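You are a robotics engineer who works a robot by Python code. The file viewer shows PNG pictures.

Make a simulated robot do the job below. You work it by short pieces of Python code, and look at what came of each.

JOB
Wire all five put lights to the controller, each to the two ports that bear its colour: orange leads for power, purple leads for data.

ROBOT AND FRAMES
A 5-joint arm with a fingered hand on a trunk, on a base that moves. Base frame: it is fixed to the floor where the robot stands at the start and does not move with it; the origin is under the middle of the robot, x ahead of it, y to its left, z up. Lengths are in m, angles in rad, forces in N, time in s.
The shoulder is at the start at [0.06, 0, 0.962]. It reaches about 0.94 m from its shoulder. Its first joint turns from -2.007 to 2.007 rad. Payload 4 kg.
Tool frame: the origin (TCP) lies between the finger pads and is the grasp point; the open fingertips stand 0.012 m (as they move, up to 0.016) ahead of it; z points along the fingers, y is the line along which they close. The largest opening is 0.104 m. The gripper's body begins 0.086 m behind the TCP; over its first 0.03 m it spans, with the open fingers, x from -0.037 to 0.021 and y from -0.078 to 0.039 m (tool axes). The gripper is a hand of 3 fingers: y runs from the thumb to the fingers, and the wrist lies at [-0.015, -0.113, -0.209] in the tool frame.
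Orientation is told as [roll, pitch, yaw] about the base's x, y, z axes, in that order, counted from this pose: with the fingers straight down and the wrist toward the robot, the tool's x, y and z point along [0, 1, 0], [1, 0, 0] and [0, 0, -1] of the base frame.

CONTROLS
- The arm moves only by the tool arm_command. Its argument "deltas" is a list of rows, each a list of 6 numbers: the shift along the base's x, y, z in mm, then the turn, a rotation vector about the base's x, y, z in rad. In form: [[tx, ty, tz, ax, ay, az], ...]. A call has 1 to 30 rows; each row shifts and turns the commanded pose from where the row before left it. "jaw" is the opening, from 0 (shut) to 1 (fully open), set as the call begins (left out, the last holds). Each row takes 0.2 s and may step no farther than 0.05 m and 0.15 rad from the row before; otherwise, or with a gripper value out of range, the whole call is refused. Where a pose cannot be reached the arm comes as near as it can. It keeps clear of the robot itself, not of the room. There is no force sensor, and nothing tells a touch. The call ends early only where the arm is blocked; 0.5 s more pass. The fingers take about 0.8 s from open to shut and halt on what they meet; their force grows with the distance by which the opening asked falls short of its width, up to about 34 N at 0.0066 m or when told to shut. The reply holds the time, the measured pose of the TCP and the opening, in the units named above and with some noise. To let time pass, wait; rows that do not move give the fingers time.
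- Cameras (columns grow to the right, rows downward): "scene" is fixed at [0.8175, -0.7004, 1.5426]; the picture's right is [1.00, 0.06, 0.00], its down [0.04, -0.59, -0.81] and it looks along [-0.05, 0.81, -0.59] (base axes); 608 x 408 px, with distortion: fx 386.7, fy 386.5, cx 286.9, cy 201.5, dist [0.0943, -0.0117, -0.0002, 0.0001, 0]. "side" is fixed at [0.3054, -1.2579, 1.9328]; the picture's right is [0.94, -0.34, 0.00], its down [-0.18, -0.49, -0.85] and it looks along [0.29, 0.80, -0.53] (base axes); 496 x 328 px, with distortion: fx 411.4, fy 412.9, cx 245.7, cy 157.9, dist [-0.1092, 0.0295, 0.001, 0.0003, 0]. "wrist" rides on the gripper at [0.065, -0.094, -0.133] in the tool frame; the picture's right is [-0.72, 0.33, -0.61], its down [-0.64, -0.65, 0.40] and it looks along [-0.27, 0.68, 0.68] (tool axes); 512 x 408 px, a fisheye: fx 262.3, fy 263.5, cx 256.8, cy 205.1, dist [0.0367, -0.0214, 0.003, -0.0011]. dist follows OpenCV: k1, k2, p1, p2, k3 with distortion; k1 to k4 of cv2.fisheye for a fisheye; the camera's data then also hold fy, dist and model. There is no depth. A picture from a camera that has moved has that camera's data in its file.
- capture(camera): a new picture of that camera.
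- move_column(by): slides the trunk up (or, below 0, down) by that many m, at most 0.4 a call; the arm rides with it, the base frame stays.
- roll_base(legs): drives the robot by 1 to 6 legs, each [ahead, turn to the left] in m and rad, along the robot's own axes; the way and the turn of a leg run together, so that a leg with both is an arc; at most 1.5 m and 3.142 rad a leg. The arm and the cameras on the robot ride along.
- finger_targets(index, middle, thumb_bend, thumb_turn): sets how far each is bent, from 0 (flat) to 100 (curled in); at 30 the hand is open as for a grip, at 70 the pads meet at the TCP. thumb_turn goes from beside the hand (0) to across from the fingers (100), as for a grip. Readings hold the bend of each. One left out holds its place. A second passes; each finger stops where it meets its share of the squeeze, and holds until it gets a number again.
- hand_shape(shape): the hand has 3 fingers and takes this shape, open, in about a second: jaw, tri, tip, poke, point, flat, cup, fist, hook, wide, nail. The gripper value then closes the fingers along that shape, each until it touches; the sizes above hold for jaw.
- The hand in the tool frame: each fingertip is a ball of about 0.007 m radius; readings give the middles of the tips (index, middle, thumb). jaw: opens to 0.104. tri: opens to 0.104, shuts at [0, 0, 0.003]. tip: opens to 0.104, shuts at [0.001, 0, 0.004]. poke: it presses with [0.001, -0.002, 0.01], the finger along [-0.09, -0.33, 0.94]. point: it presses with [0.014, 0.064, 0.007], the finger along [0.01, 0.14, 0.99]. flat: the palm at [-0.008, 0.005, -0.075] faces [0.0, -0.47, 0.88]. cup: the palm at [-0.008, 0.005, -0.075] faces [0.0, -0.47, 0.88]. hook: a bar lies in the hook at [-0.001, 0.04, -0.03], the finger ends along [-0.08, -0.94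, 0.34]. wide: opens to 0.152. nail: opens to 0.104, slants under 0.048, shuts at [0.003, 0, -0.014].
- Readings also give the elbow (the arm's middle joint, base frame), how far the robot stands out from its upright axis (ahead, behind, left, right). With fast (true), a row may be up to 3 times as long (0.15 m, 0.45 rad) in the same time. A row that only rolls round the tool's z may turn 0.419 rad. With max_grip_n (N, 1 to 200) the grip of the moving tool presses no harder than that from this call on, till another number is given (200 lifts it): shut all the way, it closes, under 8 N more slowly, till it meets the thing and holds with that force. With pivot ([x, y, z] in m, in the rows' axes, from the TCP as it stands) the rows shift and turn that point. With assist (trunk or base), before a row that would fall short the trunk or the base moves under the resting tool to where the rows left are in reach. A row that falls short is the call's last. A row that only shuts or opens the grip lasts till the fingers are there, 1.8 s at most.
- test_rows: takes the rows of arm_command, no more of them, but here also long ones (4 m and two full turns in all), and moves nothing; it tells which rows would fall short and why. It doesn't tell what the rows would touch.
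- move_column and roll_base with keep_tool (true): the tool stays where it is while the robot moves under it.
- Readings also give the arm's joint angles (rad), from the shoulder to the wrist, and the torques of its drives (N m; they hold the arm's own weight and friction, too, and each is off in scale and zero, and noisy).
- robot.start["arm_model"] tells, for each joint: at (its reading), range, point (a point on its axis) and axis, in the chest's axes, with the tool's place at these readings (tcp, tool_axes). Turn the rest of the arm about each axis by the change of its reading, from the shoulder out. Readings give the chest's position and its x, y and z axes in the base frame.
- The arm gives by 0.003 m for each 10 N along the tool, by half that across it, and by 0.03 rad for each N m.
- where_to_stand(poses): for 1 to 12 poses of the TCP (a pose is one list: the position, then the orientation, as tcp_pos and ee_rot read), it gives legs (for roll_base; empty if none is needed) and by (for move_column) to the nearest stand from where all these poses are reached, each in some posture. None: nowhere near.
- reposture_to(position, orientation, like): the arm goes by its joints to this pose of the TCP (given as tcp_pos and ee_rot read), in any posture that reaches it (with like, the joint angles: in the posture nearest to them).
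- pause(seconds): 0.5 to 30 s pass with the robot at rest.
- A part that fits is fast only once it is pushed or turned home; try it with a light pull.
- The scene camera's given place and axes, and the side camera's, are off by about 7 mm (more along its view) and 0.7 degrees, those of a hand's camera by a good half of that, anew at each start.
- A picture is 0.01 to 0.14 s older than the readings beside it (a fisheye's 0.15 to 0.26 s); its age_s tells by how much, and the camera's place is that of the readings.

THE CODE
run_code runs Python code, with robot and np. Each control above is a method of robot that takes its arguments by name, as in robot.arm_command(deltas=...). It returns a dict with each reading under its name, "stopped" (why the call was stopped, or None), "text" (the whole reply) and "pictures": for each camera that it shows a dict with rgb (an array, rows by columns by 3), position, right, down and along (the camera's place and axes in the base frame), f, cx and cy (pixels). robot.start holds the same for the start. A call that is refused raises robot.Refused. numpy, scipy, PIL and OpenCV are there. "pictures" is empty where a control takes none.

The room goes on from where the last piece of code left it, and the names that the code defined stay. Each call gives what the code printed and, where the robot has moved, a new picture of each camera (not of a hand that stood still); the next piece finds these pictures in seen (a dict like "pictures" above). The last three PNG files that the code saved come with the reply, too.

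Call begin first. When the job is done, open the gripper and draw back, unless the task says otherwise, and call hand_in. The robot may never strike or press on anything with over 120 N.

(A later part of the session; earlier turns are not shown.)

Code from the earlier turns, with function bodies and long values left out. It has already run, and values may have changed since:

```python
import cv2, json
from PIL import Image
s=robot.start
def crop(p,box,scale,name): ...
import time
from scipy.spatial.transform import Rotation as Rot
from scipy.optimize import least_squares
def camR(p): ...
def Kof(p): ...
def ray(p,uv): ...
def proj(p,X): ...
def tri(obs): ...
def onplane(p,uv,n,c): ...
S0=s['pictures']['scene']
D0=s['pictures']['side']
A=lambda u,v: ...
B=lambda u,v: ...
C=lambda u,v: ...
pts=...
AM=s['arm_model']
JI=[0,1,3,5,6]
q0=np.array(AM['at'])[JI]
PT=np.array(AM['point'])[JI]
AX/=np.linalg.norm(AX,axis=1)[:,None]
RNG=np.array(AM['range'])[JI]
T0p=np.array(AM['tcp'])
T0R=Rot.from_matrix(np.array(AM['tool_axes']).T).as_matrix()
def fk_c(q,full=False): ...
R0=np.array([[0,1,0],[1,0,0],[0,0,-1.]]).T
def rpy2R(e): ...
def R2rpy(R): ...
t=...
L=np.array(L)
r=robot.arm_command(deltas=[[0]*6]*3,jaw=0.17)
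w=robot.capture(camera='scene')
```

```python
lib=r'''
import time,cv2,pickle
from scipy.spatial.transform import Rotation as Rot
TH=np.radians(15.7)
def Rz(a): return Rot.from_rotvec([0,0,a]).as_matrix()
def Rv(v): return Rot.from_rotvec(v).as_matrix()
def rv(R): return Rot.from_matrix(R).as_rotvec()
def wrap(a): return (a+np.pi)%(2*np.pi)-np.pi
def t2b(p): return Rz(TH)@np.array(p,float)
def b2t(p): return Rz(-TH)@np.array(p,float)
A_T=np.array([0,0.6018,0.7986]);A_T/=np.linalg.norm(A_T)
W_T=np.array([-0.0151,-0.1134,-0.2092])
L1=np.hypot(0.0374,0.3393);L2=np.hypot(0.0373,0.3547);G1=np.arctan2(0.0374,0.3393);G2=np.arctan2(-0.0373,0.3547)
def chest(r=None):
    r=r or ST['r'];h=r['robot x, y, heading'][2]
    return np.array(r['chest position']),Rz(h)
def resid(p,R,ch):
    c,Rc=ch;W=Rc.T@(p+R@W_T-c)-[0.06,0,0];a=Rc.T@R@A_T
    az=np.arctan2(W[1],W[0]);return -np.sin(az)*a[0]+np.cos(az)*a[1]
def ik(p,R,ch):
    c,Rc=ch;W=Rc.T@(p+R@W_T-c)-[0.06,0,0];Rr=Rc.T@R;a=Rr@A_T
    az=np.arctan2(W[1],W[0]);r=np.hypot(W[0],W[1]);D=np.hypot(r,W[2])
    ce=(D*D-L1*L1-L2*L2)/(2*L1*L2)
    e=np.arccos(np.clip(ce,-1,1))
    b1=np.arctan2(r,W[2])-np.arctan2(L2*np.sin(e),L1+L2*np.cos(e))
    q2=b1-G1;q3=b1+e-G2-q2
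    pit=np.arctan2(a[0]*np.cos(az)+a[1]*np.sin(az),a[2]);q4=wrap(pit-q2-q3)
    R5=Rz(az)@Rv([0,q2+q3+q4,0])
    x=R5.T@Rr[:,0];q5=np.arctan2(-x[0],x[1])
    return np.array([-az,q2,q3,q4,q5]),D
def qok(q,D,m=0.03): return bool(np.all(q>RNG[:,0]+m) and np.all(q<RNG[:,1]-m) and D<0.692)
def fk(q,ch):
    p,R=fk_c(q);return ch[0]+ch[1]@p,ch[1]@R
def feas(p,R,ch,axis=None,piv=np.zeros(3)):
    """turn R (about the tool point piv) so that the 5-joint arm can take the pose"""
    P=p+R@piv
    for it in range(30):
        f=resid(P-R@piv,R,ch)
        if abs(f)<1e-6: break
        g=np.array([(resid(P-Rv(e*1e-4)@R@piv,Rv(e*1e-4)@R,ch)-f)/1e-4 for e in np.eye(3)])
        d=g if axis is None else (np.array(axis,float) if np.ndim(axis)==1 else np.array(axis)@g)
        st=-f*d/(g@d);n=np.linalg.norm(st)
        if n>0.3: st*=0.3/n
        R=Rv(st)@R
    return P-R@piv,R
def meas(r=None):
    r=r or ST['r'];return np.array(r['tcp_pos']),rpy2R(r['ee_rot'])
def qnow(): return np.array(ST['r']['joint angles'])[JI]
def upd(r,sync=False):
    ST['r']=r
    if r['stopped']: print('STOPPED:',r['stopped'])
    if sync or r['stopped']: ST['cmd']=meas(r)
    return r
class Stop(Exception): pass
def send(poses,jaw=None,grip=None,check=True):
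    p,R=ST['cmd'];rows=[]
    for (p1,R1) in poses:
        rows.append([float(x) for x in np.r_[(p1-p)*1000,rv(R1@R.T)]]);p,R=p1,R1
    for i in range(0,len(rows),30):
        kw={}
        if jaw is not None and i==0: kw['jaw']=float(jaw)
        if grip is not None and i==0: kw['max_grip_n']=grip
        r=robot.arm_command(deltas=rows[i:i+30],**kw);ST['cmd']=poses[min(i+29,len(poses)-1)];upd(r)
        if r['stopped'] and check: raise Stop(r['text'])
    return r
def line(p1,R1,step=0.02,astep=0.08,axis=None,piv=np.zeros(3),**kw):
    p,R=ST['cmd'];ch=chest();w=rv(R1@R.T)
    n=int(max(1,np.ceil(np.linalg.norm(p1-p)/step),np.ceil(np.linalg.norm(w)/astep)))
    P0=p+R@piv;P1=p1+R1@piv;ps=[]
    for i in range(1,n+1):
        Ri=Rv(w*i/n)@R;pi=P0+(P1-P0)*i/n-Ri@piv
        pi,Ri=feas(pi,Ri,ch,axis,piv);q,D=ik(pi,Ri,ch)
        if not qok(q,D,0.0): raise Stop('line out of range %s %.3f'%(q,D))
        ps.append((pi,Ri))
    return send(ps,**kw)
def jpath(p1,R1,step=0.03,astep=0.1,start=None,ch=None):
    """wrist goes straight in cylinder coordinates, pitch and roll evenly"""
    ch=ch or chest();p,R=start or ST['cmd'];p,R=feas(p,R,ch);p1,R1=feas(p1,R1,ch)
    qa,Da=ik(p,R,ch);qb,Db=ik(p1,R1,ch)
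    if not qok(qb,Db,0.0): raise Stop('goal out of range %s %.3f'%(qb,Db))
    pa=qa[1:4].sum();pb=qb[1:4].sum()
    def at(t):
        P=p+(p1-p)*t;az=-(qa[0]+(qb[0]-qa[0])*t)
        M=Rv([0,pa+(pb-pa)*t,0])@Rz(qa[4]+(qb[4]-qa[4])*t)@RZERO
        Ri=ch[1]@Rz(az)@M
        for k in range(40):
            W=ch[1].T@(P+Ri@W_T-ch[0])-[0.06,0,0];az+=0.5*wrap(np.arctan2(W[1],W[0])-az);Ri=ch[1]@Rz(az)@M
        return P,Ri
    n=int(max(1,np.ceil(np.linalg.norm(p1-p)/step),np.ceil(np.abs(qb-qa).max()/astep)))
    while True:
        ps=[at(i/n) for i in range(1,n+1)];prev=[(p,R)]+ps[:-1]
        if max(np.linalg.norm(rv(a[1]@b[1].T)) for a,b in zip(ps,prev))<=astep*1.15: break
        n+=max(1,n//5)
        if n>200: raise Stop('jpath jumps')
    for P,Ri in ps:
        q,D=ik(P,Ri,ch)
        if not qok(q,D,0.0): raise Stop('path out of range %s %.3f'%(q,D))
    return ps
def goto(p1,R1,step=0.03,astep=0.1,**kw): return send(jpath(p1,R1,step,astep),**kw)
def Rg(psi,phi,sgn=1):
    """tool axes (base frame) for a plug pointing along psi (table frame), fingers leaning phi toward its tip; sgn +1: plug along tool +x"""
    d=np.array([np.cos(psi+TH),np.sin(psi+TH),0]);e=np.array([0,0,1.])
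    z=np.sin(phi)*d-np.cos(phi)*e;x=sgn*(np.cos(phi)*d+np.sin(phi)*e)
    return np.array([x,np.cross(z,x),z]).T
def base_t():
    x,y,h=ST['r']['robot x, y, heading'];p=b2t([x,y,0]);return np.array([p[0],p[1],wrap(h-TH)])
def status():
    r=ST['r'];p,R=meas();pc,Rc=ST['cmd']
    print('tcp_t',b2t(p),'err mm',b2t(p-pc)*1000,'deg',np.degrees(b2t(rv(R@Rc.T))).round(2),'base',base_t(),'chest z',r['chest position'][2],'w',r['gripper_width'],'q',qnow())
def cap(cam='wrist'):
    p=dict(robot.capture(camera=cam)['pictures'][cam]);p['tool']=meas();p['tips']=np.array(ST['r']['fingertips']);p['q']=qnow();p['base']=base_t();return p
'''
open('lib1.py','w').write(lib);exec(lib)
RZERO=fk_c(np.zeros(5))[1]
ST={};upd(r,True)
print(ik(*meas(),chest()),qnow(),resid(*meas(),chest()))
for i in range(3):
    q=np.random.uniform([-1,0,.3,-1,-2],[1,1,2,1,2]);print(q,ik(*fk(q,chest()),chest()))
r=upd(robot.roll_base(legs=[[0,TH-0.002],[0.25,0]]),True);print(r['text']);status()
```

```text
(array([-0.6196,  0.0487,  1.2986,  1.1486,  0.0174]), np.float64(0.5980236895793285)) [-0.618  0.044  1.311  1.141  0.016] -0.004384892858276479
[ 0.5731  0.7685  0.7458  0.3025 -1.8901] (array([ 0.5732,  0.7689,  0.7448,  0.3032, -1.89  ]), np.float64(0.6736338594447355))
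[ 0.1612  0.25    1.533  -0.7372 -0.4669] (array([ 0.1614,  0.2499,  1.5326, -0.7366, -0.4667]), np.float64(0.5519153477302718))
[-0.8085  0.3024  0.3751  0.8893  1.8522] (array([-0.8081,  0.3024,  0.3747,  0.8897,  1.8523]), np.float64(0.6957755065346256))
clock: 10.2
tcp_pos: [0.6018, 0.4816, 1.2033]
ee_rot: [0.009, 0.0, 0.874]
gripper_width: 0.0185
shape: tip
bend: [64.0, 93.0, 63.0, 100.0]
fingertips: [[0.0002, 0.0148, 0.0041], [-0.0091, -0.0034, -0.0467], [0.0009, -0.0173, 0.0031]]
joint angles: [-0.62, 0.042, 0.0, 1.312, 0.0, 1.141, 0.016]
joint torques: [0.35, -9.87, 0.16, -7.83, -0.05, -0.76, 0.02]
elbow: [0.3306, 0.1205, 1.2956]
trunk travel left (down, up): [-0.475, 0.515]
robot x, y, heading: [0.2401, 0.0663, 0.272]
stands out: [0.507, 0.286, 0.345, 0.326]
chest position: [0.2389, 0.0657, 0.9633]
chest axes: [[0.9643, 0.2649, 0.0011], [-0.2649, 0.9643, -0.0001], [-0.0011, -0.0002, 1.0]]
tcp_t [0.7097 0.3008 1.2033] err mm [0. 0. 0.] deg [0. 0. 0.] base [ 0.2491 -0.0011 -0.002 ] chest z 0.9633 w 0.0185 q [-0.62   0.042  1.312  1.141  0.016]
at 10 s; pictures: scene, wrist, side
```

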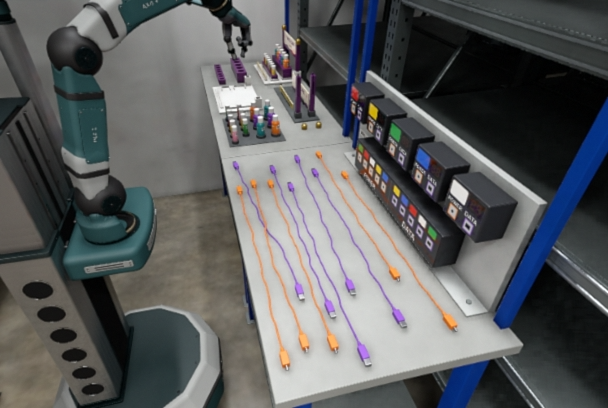

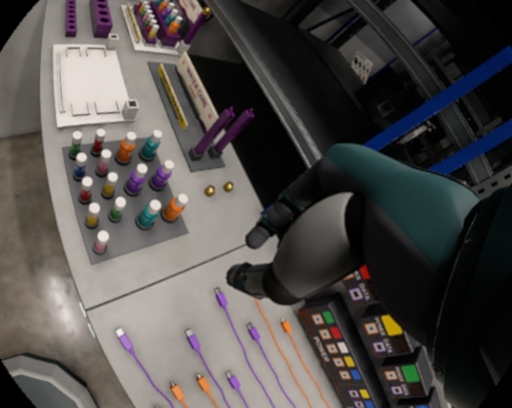

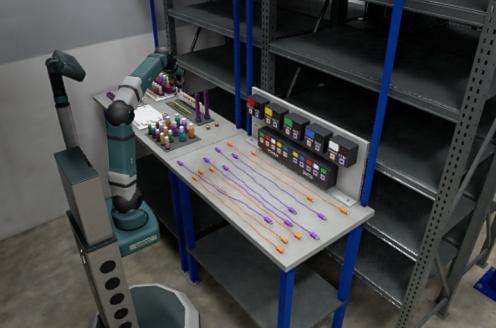

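```python
lib=r'''
W0=s['pictures']['wrist'];_p,_R=meas(s)
CAMP=_R.T@(W0['position']-_p);CAMR=_R.T@camR(W0)
SPH=np.array([[0,0.02,0.003,0.009],[0,-0.02,0.003,0.009],[-0.012,0.035,-0.03,0.014],[0,0.035,-0.065,0.028],[0,-0.04,-0.04,0.015],[-0.008,-0.025,-0.1,0.04],[-0.015,-0.06,-0.14,0.042],[-0.015,-0.113,-0.209,0.05],[0.065,-0.094,-0.133,0.025],[0.065,-0.11,-0.155,0.025]])
ZT=0.872;UP=1.04
def clear(p,R):
    c=(p+SPH[:,:3]@R.T)@Rz(TH);r=SPH[:,3]
    return (c[:,2]-r-ZT).min(),(UP-c[:,0]-r).min()
def lookpose(tgt_t,cam_t,want=(0.25,0.66,0.71),mz=0.03,mu=0.03,q0_=None,ch=None):
    ch=ch or chest();T=t2b(tgt_t);Cw=t2b(cam_t);want=np.array(want,float);want/=np.linalg.norm(want)
    def f(q):
        p,R=fk(q,ch);c=p+R@CAMP;d=R.T@(T-c);d/=np.linalg.norm(d);a,b=clear(p,R)
        return np.r_[(c-Cw)*10,(d-want)*1.0,100*min(0,a-mz),100*min(0,b-mu),100*max(0,ik(p,R,ch)[1]-0.68)]
    best=None
    for q5 in ([-2,-1,0,1,2] if q0_ is None else [None]):
        qs=np.array([0,0.6,1.2,0.3,q5]) if q0_ is None else q0_
        o=least_squares(f,qs,bounds=(RNG[:,0]+0.08,RNG[:,1]-0.08))
        if best is None or o.cost<best.cost: best=o
    p,R=fk(best.x,ch);c=p+R@CAMP;d=R.T@(T-c)
    print('look q',best.x,'cam',b2t(c),'dist %.3f'%np.linalg.norm(d),'dir',d/np.linalg.norm(d),'clear',np.round(clear(p,R),3))
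    return feas(p,R,ch)
def safe_goto(p,R,mz=0.02,mu=0.015,**kw):
    ps=jpath(p,R,kw.pop('step',0.03),kw.pop('astep',0.1));cl=np.array([clear(*a) for a in ps]).min(0)
    if cl[0]<mz or cl[1]<mu: raise Stop('path not clear %s'%cl)
    return send(ps,**kw)
def shot(wait=0.5,cam='wrist'):
    if wait: upd(robot.pause(seconds=wait))
    p=cap(cam);SHOTS.append(p);return p
def ortho(p,o_t,ex_t,ey_t,w,h,res):
    """picture resampled on a plane of the table frame; o is the middle; columns along ex, rows along ey"""
    xs=(np.arange(int(w/res))+.5)*res-w/2;ys=(np.arange(int(h/res))+.5)*res-h/2
    X,Y=np.meshgrid(xs,ys);P=np.array(o_t)+X[...,None]*np.array(ex_t)+Y[...,None]*np.array(ey_t)
    uv=proj(p,P.reshape(-1,3)@Rz(TH).T).reshape(X.shape+(2,)).astype(np.float32)
    return cv2.remap(p['rgb'],uv[...,0],uv[...,1],cv2.INTER_CUBIC)
def save(im,name): Image.fromarray(im).save(name)
'''
open('lib2.py','w').write(lib);exec(lib);SHOTS=[]
print(CAMP,CAMR.T)
upd(robot.move_column(by=0.15),True);status()
p,R=lookpose([1.045,-0.12,1.0],[0.82,-0.1,1.08],want=(0.4,0.65,0.65))
safe_goto(p,R);print(ST['r']['text']);status()
w=shot();status()
crop(w,(0,0,512,408),2.5,'a.png')
```

```text
[ 0.0646 -0.0944 -0.132 ] [[-0.7196  0.3282 -0.6121]
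 [-0.6416 -0.6514  0.4049]
 [-0.2658  0.6841  0.6793]]
tcp_t [0.7107 0.3014 1.3529] err mm [0. 0. 0.] deg [0. 0. 0.] base [ 0.249  -0.0011 -0.002 ] chest z 1.111 w 0.0185 q [-0.62   0.044  1.307  1.145  0.016]
look q [ 0.3477  0.5547  1.9768 -0.2501  0.6417] cam [ 0.82 -0.1   1.08] dist 0.240 dir [0.399  0.6484 0.6484] clear [0.057 0.122]
clock: 17.6
tcp_pos: [0.9091, 0.0686, 0.9419]
ee_rot: [0.47, -0.092, -0.574]
gripper_width: 0.0185
shape: tip
bend: [64.0, 93.0, 63.0, 100.0]
fingertips: [[0.0002, 0.0148, 0.0041], [-0.0091, -0.0034, -0.0467], [0.0009, -0.0173, 0.0031]]
joint angles: [0.344, 0.557, 0.0, 1.972, 0.0, -0.246, 0.639]
joint torques: [-0.02, -17.2, 0.18, -6.36, -0.05, -0.94, 0.0]
elbow: [0.5065, 0.0659, 1.378]
joints allow a turn about the tool's z of: [0.0, 0.0]
trunk travel left (down, up): [-0.625, 0.365]
robot x, y, heading: [0.24, 0.0663, 0.272]
stands out: [0.671, 0.286, 0.326, 0.326]
chest position: [0.2393, 0.0659, 1.1111]
chest axes: [[0.9643, 0.265, 0.0001], [-0.265, 0.9643, 0.0], [-0.0001, 0.0, 1.0]]
tcp_t [ 0.8937 -0.18    0.9419] err mm [ 0.8416 -0.8266 -0.5241] deg [-0.1   0.14  0.13] base [ 0.249  -0.0011 -0.002 ] chest z 1.1111 w 0.0185 q [ 0.344  0.557  1.972 -0.246  0.639]
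tcp_t [ 0.8938 -0.1803  0.9419] err mm [ 0.8567 -1.1424 -0.5241] deg [-0.14  0.18  0.13] base [ 0.249  -0.0011 -0.002 ] chest z 1.111 w 0.0185 q [ 0.344  0.557  1.972 -0.246  0.639]
at 18 s; pictures: scene, wrist, side, a.png
```

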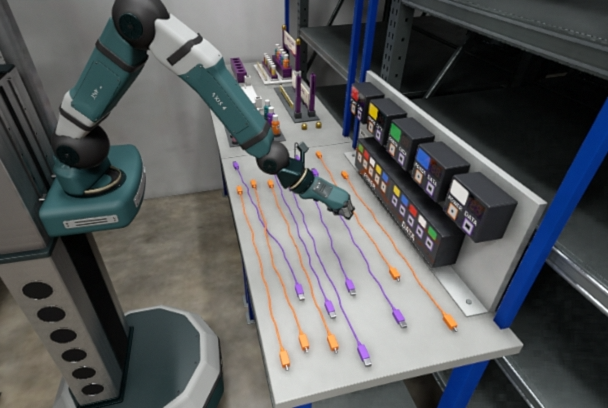

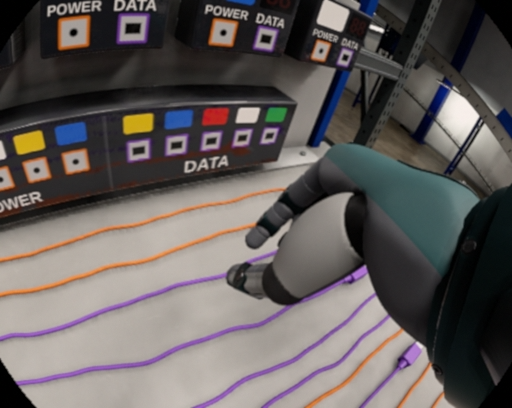

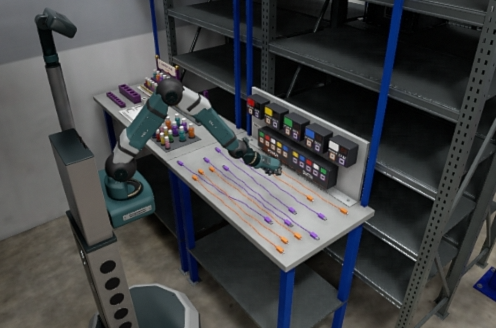

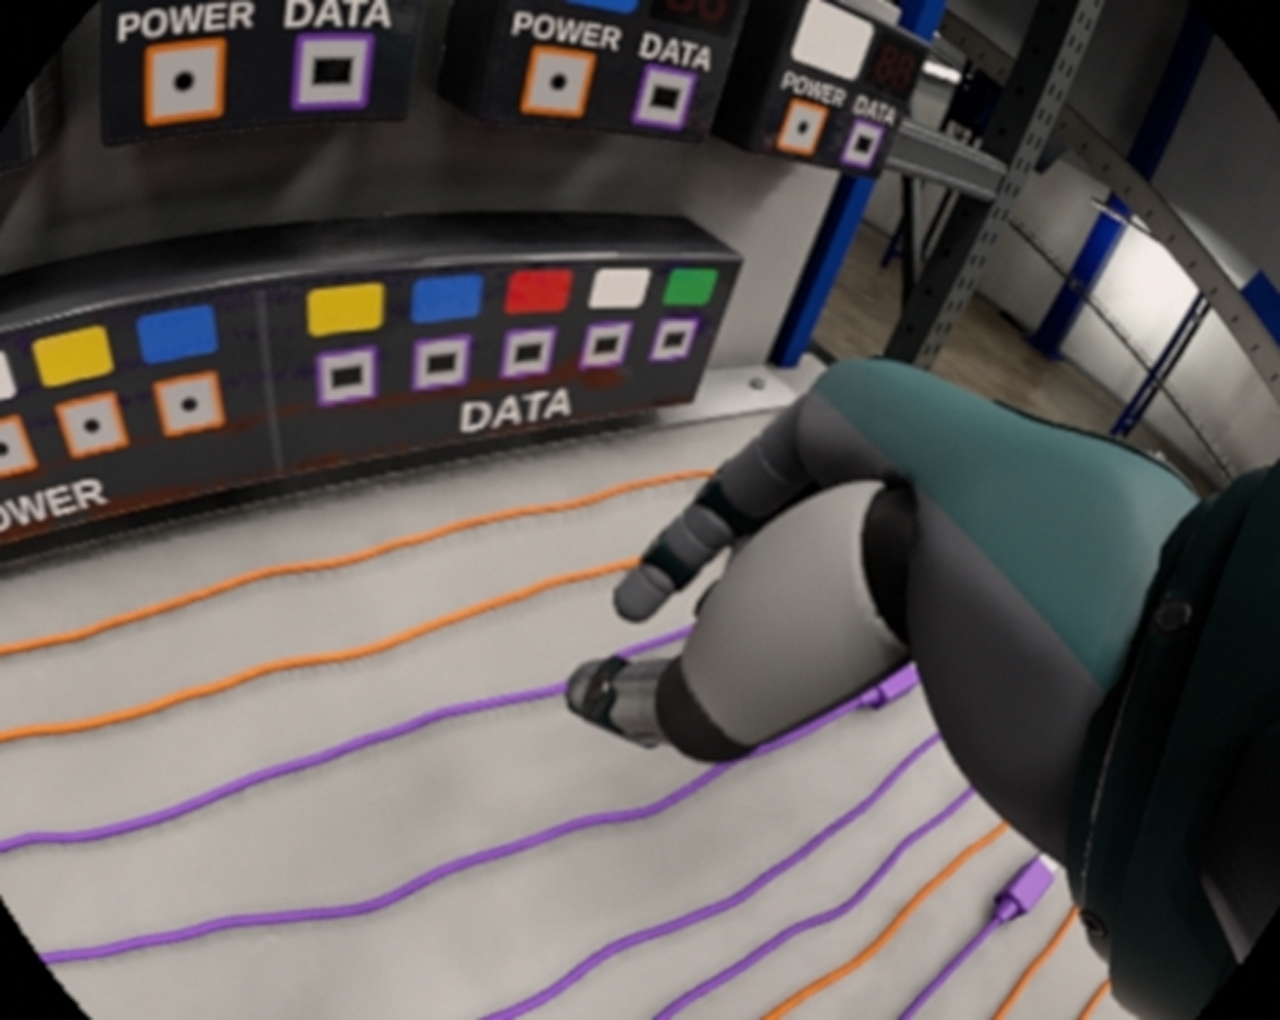

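```python
p,R=lookpose([1.045,-0.125,0.95],[0.94,-0.125,0.985],want=(0.66,0.53,0.53),mz=0.025,mu=0.025,q0_=qnow())
safe_goto(p,R);w=shot();status()
crop(w,(0,0,400,300),3,'a.png')
save(ortho(w,[1.045,-0.13,0.95],[0,-1,0],[0,0,-1],0.16,0.08,0.00015),'b.png')
```

```text
look q [ 0.3842  0.8539  1.6045 -0.3997  0.2212] cam [ 0.8884 -0.146   1.0085] dist 0.169 dir [0.4705 0.5077 0.7217] clear [0.025 0.025]
tcp_t [ 0.9888 -0.2543  0.9152] err mm [-1.0277  0.0837 -1.262 ] deg [-0.05  0.09 -0.08] base [ 0.249  -0.0011 -0.002 ] chest z 1.111 w 0.0185 q [ 0.38   0.859  1.602 -0.4    0.22 ]
at 20 s; pictures: scene, wrist, side, a.png, b.png
```

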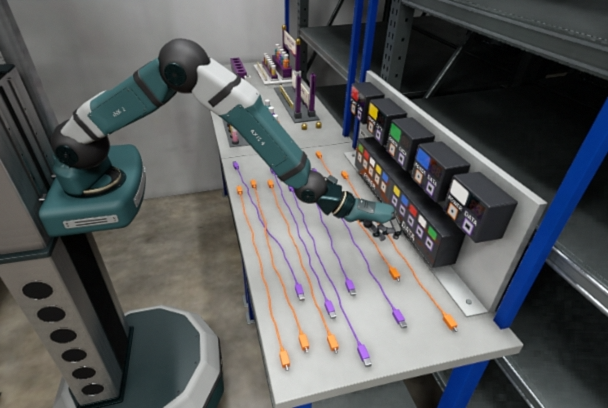

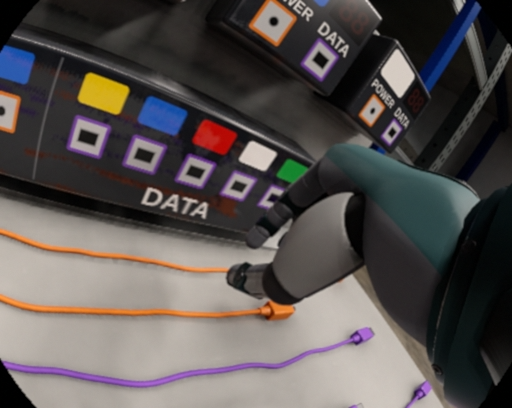

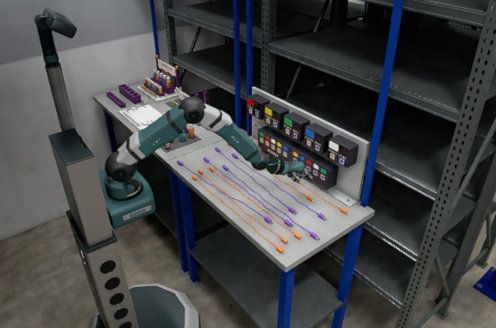

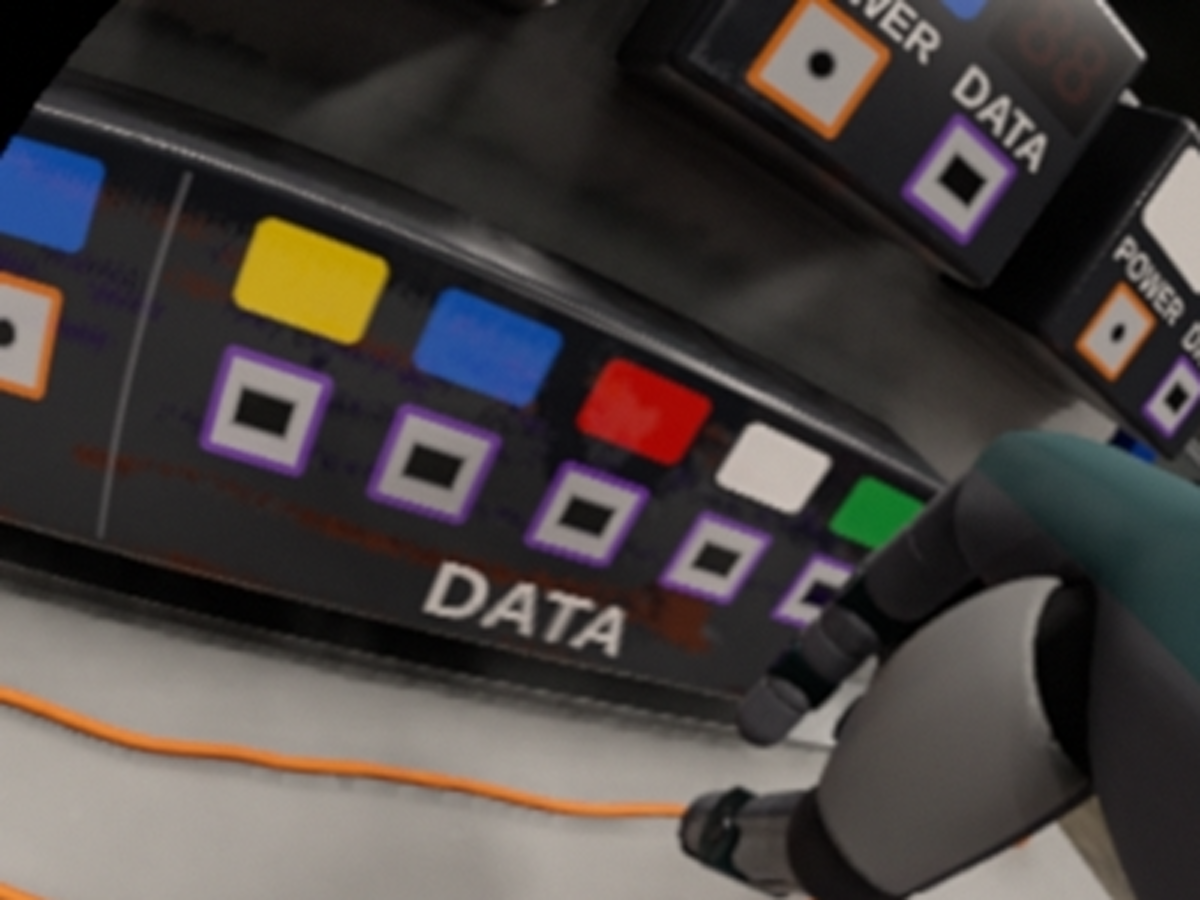

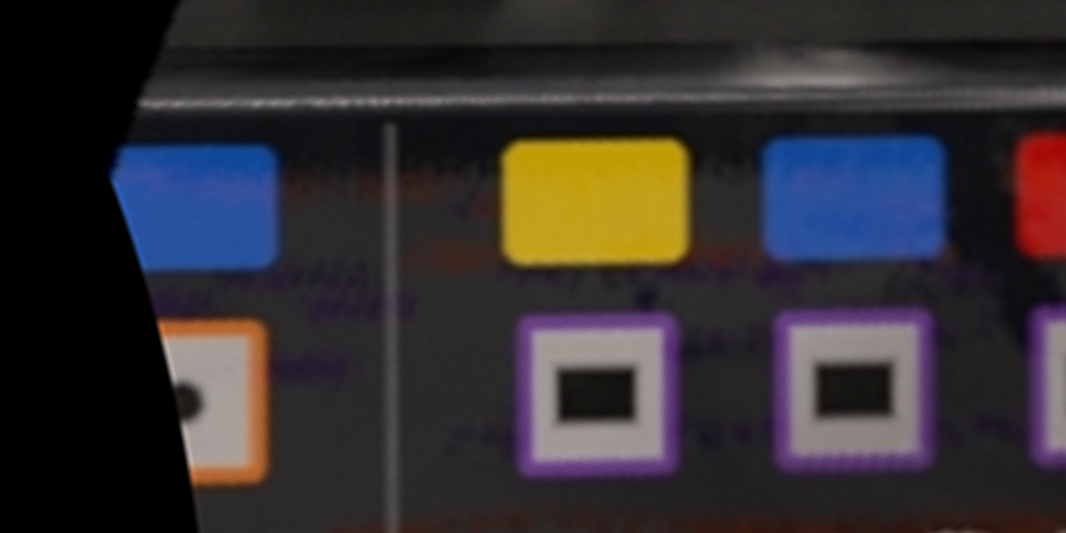

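```python
p,R=lookpose([0.80,-0.40,0.875],[0.76,-0.42,1.02],want=(0.5,0.6,0.6),mz=0.025,mu=0.025)
pc,Rc=ST['cmd'];safe_goto(pc+t2b([-0.06,0,0.07]),Rc)
safe_goto(p,R);w=shot();status()
crop(w,(0,0,400,300),3,'a.png')
save(ortho(w,[0.82,-0.38,0.875],[0,-1,0],[-1,0,0],0.3,0.36,0.0003),'b.png')
```

```text
look q [ 0.7382  1.0385  0.9884  0.5252 -1.2474] cam [ 0.76 -0.42  1.02] dist 0.152 dir [0.5077 0.6092 0.6092] clear [0.028 0.122]
tcp_t [ 0.8476 -0.5314  0.9185] err mm [ 0.6361  1.0231 -0.0137] deg [ 0.11  0.05 -0.11] base [ 0.249  -0.0011 -0.002 ] chest z 1.111 w 0.0185 q [ 0.735  1.038  0.984  0.531 -1.246]
at 25 s; pictures: scene, wrist, side, a.png, b.png
```

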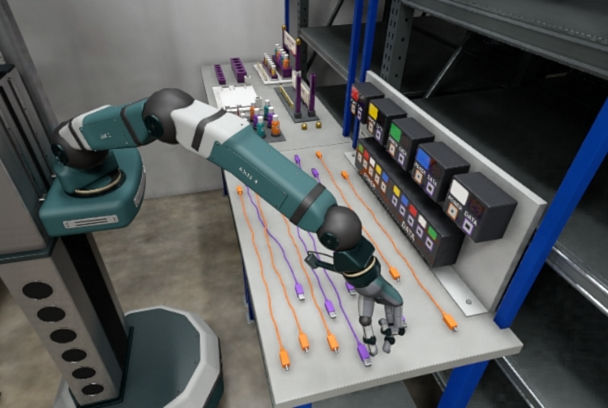

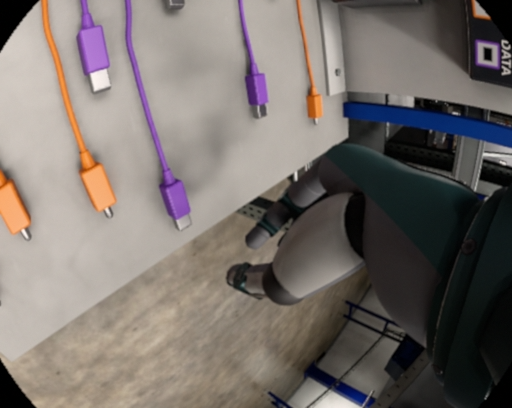

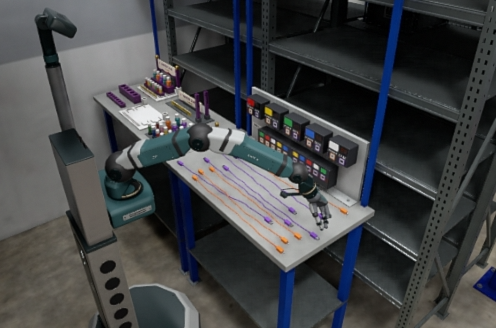

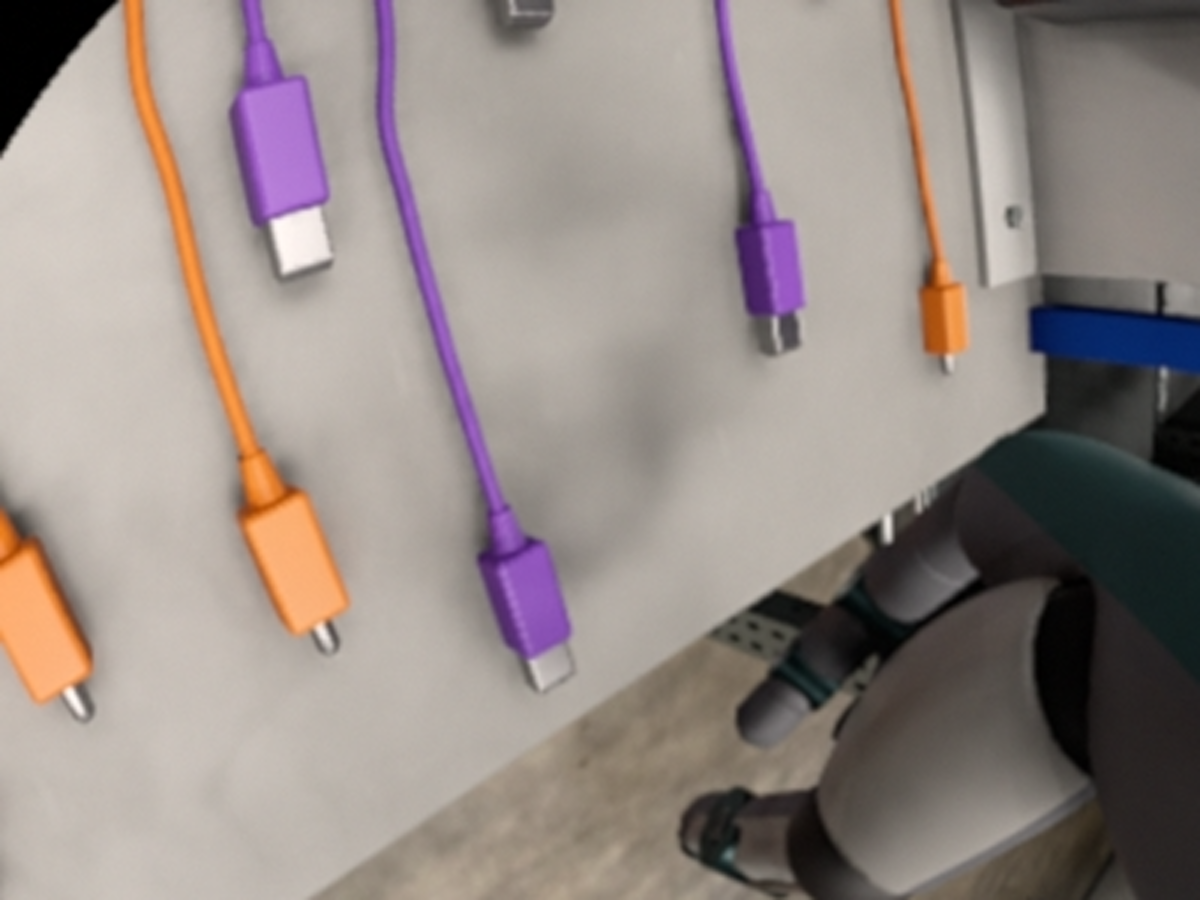

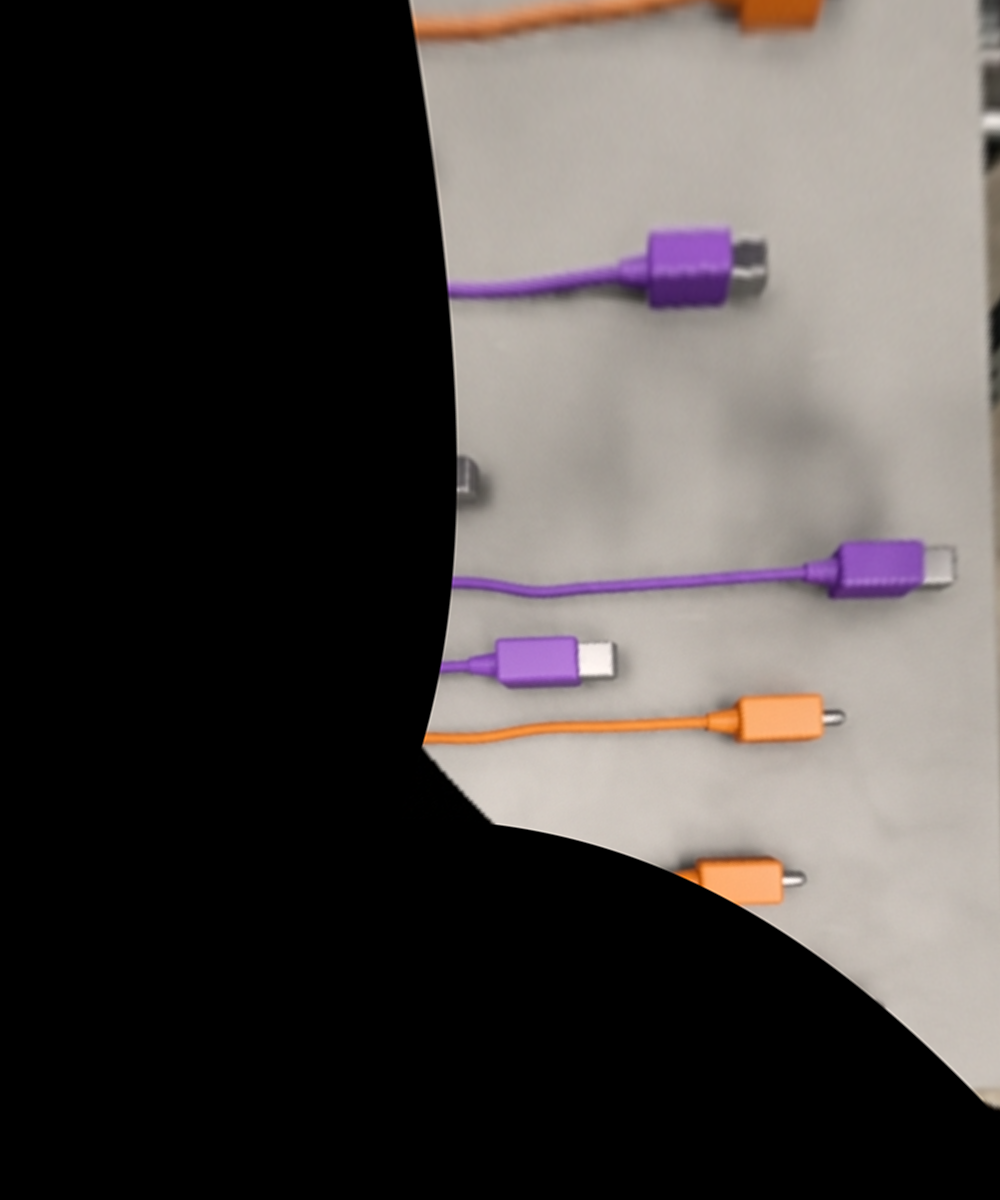

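```python
pc,Rc=ST['cmd'];safe_goto(pc+t2b([-0.06,0.06,0.08]),Rc)
views=[([1.05,-0.33,1.0],[0.80,-0.30,1.12],(0.2,0.69,0.69)),
([1.05,-0.30,1.0],[0.84,-0.18,1.15],(0.3,0.66,0.66)),
([1.05,-0.15,1.0],[0.80,-0.25,1.08],(0.3,0.66,0.66)),
([1.05,-0.15,1.0],[0.86,-0.05,1.13],(0.3,0.66,0.66)),
([1.05,0.0,1.0],[0.84,-0.02,1.08],(0.3,0.66,0.66)),
([1.05,0.05,1.0],[0.76,-0.10,1.12],(0.3,0.66,0.66)),
([1.05,0.1,1.0],[0.84,0.12,1.10],(0.3,0.66,0.66)),
([1.05,0.1,1.0],[0.82,0.22,1.14],(0.3,0.66,0.66)),
([0.85,0.15,0.87],[0.78,0.10,1.2],(0.3,0.66,0.66)),
([0.80,0.2,0.87],[0.66,0.12,1.1],(0.3,0.66,0.66))]
n0=len(SHOTS)
for tg,c,wn in views:
    p,R=lookpose(tg,c,want=wn,mz=0.06,mu=0.04)
    try:
        safe_goto(p,R,mz=0.03,mu=0.02);shot()
    except Stop as e: print('skip',e)
def sheet(ims,cols):
    h=max(i.shape[0] for i in ims);w=max(i.shape[1] for i in ims);rows=-(-len(ims)//cols)
    o=np.zeros((rows*h,cols*w,3),np.uint8)
    for k,i in enumerate(ims): o[k//cols*h:k//cols*h+i.shape[0],k%cols*w:k%cols*w+i.shape[1]]=i
    return o
save(sheet([a['rgb'] for a in SHOTS[n0:]],3),'a.png');status()
```

```text
look q [ 0.5366  0.5584  1.56   -0.1996 -1.1595] cam [ 0.8023 -0.2931  1.1208] dist 0.278 dir [0.2512 0.7718 0.5841] clear [0.224 0.063]
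look q [0.3881 0.475  1.9333 0.0438 1.4965] cam [ 0.84 -0.18  1.15] dist 0.285 dir [0.306  0.6732 0.6732] clear [0.092 0.138]
look q [ 0.4932  0.5254  1.7609 -0.4137 -0.7951] cam [ 0.8003 -0.2292  1.0845] dist 0.275 dir [0.548  0.7713 0.3237] clear [0.188 0.078]
look q [ 0.0232  0.5387  1.9686 -0.2267  2.3977] cam [ 0.8592 -0.0529  1.1305] dist 0.251 dir [0.3436 0.6917 0.6353] clear [0.076 0.07 ]
look q [ 0.1928  0.5666  1.8741 -0.2845  0.2331] cam [ 0.84 -0.02  1.08] dist 0.226 dir [0.306  0.6732 0.6732] clear [0.085 0.054]
look q [ 0.2398  0.2544  2.0459 -0.4361 -0.8853] cam [ 0.7586 -0.0855  1.1224] dist 0.344 dir [0.4711 0.7779 0.416 ] clear [0.226 0.099]
look q [-0.3707  0.5988  1.9014 -0.6471 -2.922 ] cam [0.8408 0.1134 1.1009] dist 0.233 dir [0.4099 0.6267 0.6628] clear [0.119 0.054]
look q [-0.4561  0.4718  1.9662 -0.0281  2.441 ] cam [0.8208 0.2033 1.146 ] dist 0.291 dir [0.5572 0.7434 0.37  ] clear [0.087 0.156]
look q [-0.3061  0.388   1.6011  0.5784 -1.7422] cam [0.78 0.1  1.2 ] dist 0.341 dir [0.306  0.6732 0.6732] clear [0.204 0.115]
look q [-0.1038  0.2091  2.2745  0.2452  0.1062] cam [0.66   0.1175 1.1015] dist 0.283 dir [0.2543 0.6761 0.6916] clear [0.06  0.241]
tcp_t [0.7235 0.0614 0.9498] err mm [2.1809 1.8022 1.2508] deg [ 0.02 -0.17 -0.04] base [ 0.249  -0.0011 -0.002 ] chest z 1.111 w 0.0185 q [-0.112  0.213  2.269  0.246  0.11 ]
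at 89 s; pictures: scene, wrist, side, a.png
```

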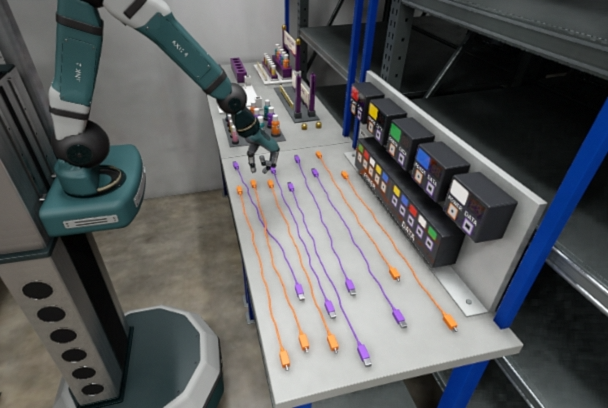

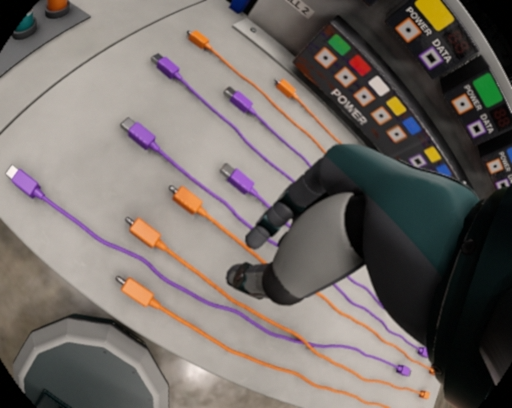

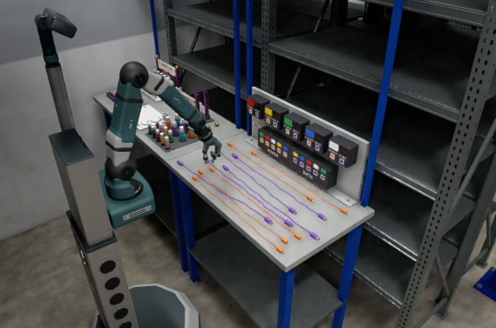

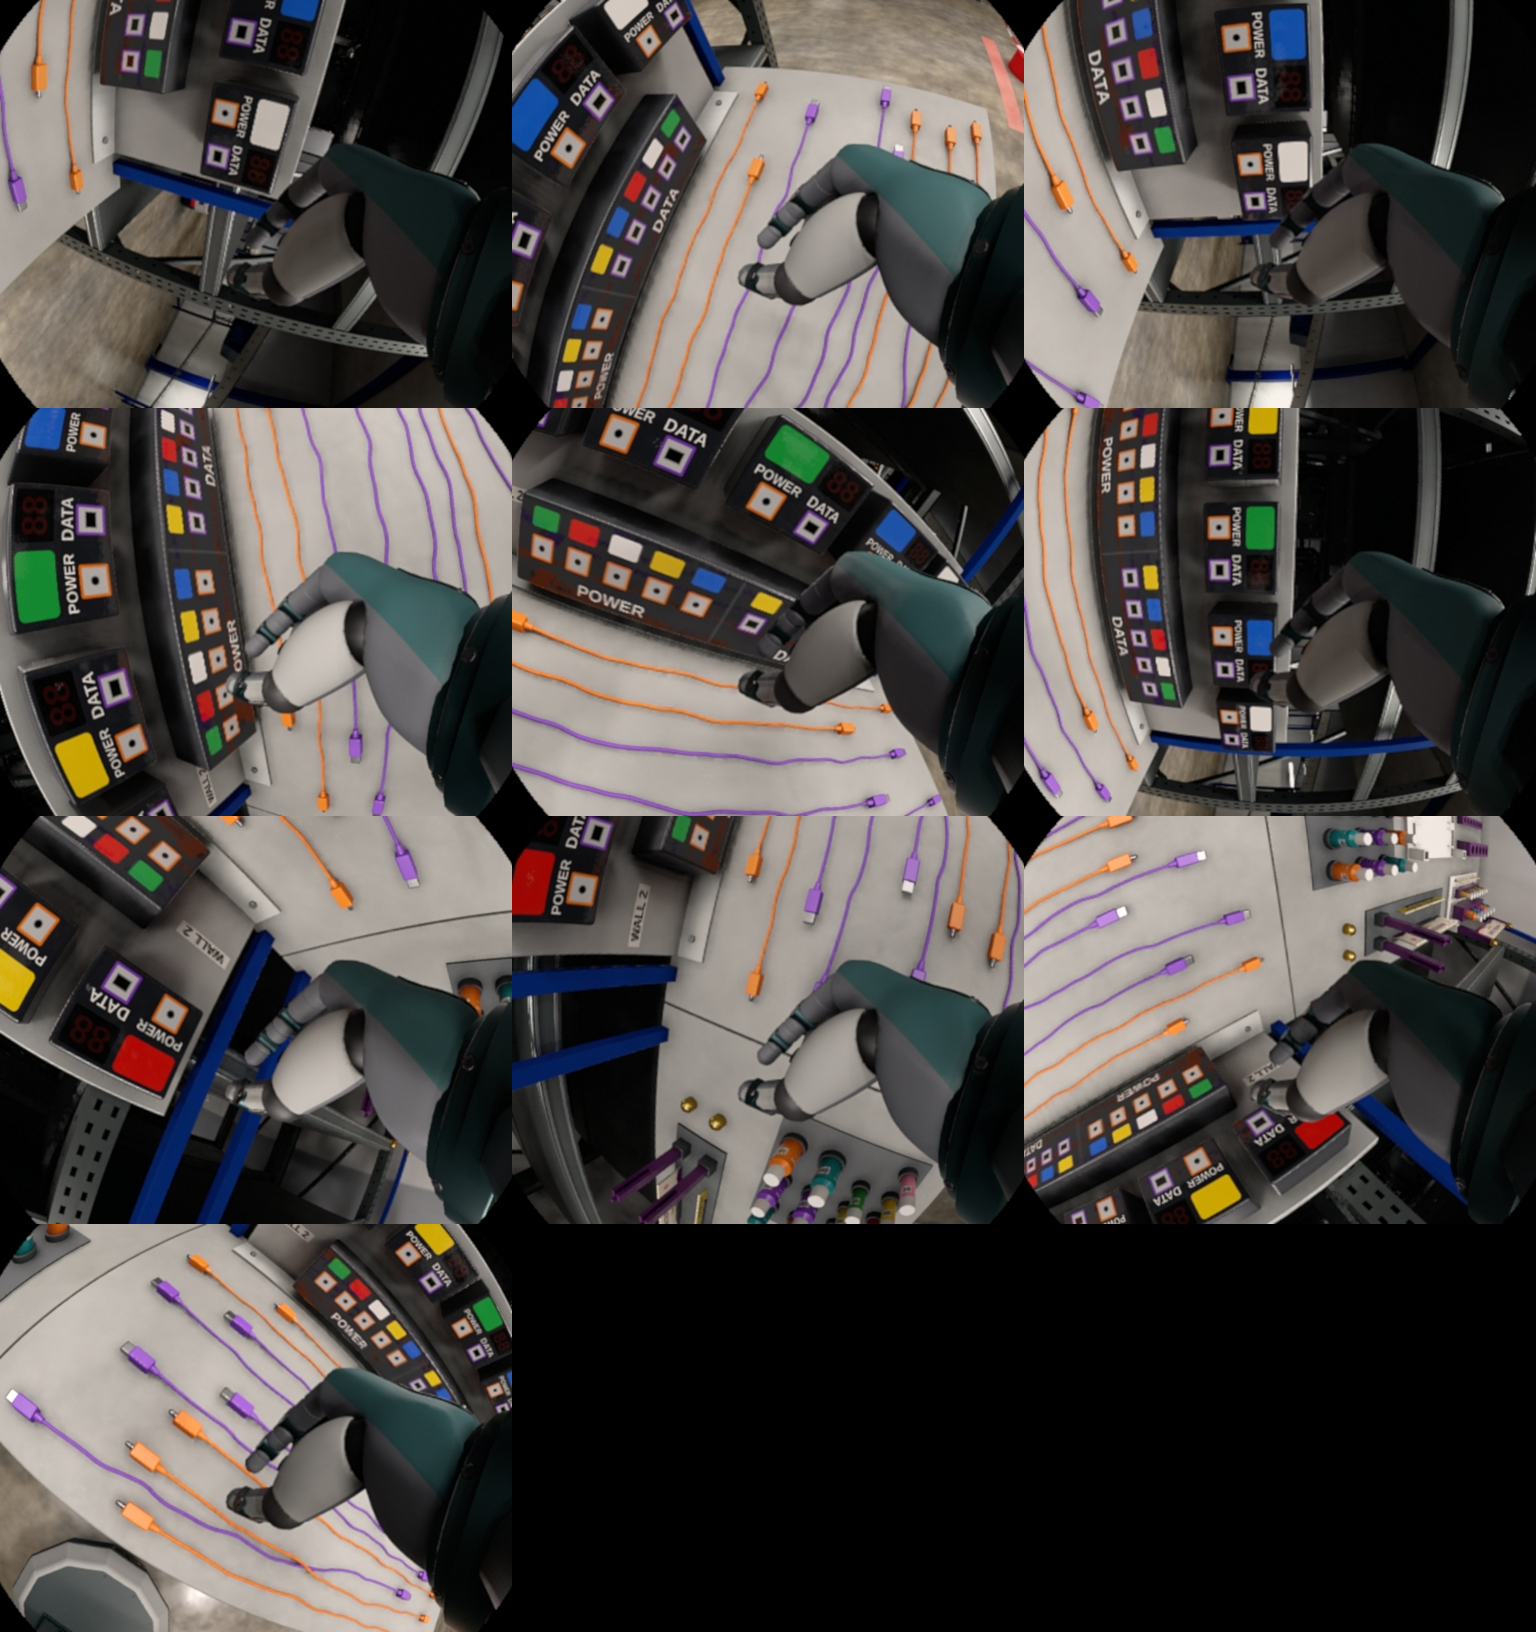

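```python
V=SHOTS[n0:]
man={'Lg_D':[(3,(91,112)),(4,(300,119)),(5,(195,162))],'Lg_P':[(3,(95,172)),(4,(254,93)),(5,(195,119))],'Cy_D':[(3,(197,115)),(4,(241,215)),(5,(106,170))],
'Cb_P':[(3,(205,174)),(4,(183,196)),(5,(101,119))],'Ly_D':[(3,(115,280)),(4,(164,48))],'Ly_P':[(3,(131,335)),(4,(106,26)),(6,(38,107))],
'Lw_P':[(0,(224,112)),(2,(226,164)),(1,(137,41))],'Cg_D':[(0,(130,61)),(2,(111,144)),(5,(124,282)),(1,(172,139))],'Lb_P':[(5,(198,228)),(2,(212,37)),(1,(56,148))],'Cg_P':[(4,(30,140)),(6,(164,39)),(9,(324,56))],'Lr_P':[(6,(170,198)),(7,(70,73))]}
for k,o in man.items():
    X,e=tri([(V[i],np.array(uv)) for i,uv in o]);print(k,b2t(X),e)
```

```text
Lg_D [ 1.0553 -0.126   1.049 ] [array([-2.1, -2.6]), array([-0.4,  0.1]), array([-1.3, -1.6])]
Lg_P [ 1.0544 -0.0773  1.049 ] [array([-2. , -1.1]), array([ 0.6, -0.5]), array([-1.9, -1. ])]
Cy_D [ 1.0524 -0.1339  0.9303] [array([-1.4, -2.6]), array([-0.3,  0. ]), array([-1.1, -2. ])]
Cb_P [ 1.0556 -0.0693  0.925 ] [array([-1.6, -1.9]), array([0.5, 0.4]), array([-1. , -2.2])]
Ly_D [1.0451 0.0043 1.0498] [array([ 0.5, -1.5]), array([-0.7, -1.4])]
Ly_P [1.0576 0.0584 1.0458] [array([-1.2, -1.2]), array([-1.9, -0.8]), array([-0.1, -1. ])]
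Lw_P [ 1.0605 -0.3459  1.0492] [array([-1.1, -1.5]), array([-1.3, -0.1]), array([-0.4, -3. ])]
Cg_D [ 1.0634 -0.3103  0.923 ] [array([-3.4, -1.3]), array([ 1.8, -0.3]), array([-0.9,  0.6]), array([-2.1, -1.8])]
Lb_P [ 1.0607 -0.2138  1.0483] [array([-1.3,  1.4]), array([-1.2, -1.4]), array([-2.6, -1.7])]
Cg_P [1.062  0.105  0.9163] [array([-0.2,  0.2]), array([-0. ,  0.6]), array([0.2, 0.3])]
Lr_P [1.0472 0.194  1.0469] [array([ 1.4, -1. ]), array([-1.4, -0.9])]
at 89 s; pictures: none, as the robot has not moved
```

```python
lib=r'''
def template(kind,res,size=0.030,blur=0.0006,g=None):
    g=g or TG
    n=int(round(size/res))|1;ss=5;xs=(np.arange(n*ss)-(n*ss-1)/2)*res/ss;X,Y=np.meshgrid(xs,xs);M=np.maximum(abs(X),abs(Y))
    im=np.zeros(X.shape+(3,),np.float32);im[:]=(45,45,48)
    im[M<g['outer']/2]=(215,115,50) if kind=='P' else (120,60,165)
    im[M<g['inner']/2]=(175,172,170)
    im[(np.hypot(X,Y)<g['hd']/2) if kind=='P' else ((abs(X)<g['hw']/2)&(abs(Y)<g['hh']/2))]=(25,25,25)
    im=cv2.resize(im,(n,n),interpolation=cv2.INTER_AREA)
    return cv2.GaussianBlur(im,(0,0),blur/res)
TG=dict(outer=0.027,inner=0.022,hd=0.0065,hw=0.0135,hh=0.0095)
def subpix(m):
    _,v,_,(x,y)=cv2.minMaxLoc(m);dx=dy=0
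    if 0<x<m.shape[1]-1: dx=0.5*(m[y,x-1]-m[y,x+1])/(m[y,x-1]-2*m[y,x]+m[y,x+1]-1e-12)
    if 0<y<m.shape[0]-1: dy=0.5*(m[y-1,x]-m[y+1,x])/(m[y-1,x]-2*m[y,x]+m[y+1,x]-1e-12)
    edge=not(0<x<m.shape[1]-1 and 0<y<m.shape[0]-1)
    return x+dx,y+dy,(v if not edge else 0)
def inview(p,uv,m=8):
    h,w=p['rgb'].shape[:2];uv=np.atleast_2d(uv)
    ok=(uv[:,0]>m)&(uv[:,0]<w-m)&(uv[:,1]>m)&(uv[:,1]<h-m)
    if p['model']=='fisheye': ok&=np.hypot(uv[:,0]-p['cx'],uv[:,1]-p['cy'])<285-m
    return ok
def findport(p,c_t,kind,search=0.014,res=0.0003):
    c_t=np.array(c_t);cs=np.array([c_t+[0,a*0.014,b*0.014] for a in(-1,1) for b in(-1,1)])@Rz(TH).T
    if ((cs-p['position'])@p['along']).min()<0.01 or not inview(p,proj(p,cs),2).all(): return None
    px=np.linalg.norm(t2b(c_t)-p['position'])/p['f']
    T=template(kind,res,blur=max(0.0004,0.9*px));n=T.shape[0];k=int(search/res);sz=(n+2*k+0.5)*res
    im=ortho(p,c_t+[0,-0.25*res,-0.25*res],[0,-1,0],[0,0,-1],sz,sz,res).astype(np.float32)
    x,y,v=subpix(cv2.matchTemplate(im,T,cv2.TM_CCOEFF_NORMED))
    X=c_t+np.array([0,-(x-k)*res,-(y-k)*res])
    return proj(p,t2b(X)),v,X
def recam(p,dp=np.zeros(3),dr=np.zeros(3),mount=None):
    """wrist picture with the calibrated mount; dp, dr correct the tool's measured pose"""
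    mp,mR=mount or (CAMP,CAMR);tp,tR=p['tool'];tR=Rv(dr)@tR;tp=tp+dp
    o=dict(p);o['position']=tp+tR@mp;M=tR@mR;o['right'],o['down'],o['along']=M.T;o['tool2']=(tp,tR);return o
'''
open('lib3.py','w').write(lib);exec(lib)
PORT={}
for i,c in enumerate('rygbw'):
    PORT['L%s_P'%c]=np.array([1.056,0.193-0.135*i,1.048]);PORT['L%s_D'%c]=np.array([1.056,0.144-0.135*i,1.048])
for i,c in enumerate('grwyb'): PORT['C%s_P'%c]=np.array([1.056,0.105-0.0437*i,0.924])
for i,c in enumerate('ybrwg'): PORT['C%s_D'%c]=np.array([1.056,-0.134-0.044*i,0.924])
names=list(PORT)
for p in SHOTS:
    tp,tR=p['tool'];print(tR.T@(p['position']-tp),np.degrees(rv((tR.T@camR(p))@CAMR.T)))
VS=[recam(p) for p in SHOTS]
def detect(VS,search,thr):
    O=[]
    for i,p in enumerate(VS):
        for k in names:
            f=findport(p,PORT[k],k[-1],search)
            if f and f[1]>thr: O.append((i,k,f[0],f[1]))
    return O
O=detect(VS,0.014,0.75);print(len(O),[sum(o[0]==i for o in O) for i in range(len(VS))])
```

```text
[ 0.0651 -0.0952 -0.1323] [-0.0961 -0.0307  0.1061]
[ 0.0643 -0.0937 -0.1312] [-0.0728 -0.0576  0.0624]
[ 0.0637 -0.0944 -0.1328] [-0.0413 -0.3033  0.2089]
[ 0.0643 -0.094  -0.1327] [-0.0509 -0.1252  0.1663]
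[ 0.0626 -0.0947 -0.1324] [-0.1777  0.0063  0.1996]
[ 0.0652 -0.0937 -0.1308] [-0.0411 -0.2954  0.1173]
[ 0.0648 -0.0944 -0.1327] [-0.0122 -0.0767  0.1954]
[ 0.064  -0.0941 -0.1327] [-0.1072 -0.0438  0.2738]
[ 0.0647 -0.0941 -0.1324] [ 0.029  -0.0481  0.1001]
[ 0.066  -0.0945 -0.1334] [-0.0721  0.028   0.1023]
[ 0.0638 -0.0935 -0.1325] [-0.1095 -0.0541  0.0689]
[ 0.0639 -0.0955 -0.1329] [-0.0148 -0.0795  0.1852]
[ 0.0645 -0.0929 -0.1313] [ 0.1403 -0.028   0.0638]
107 [12, 6, 0, 5, 11, 8, 14, 9, 16, 4, 2, 9, 11]
at 89 s; pictures: none, as the robot has not moved
```

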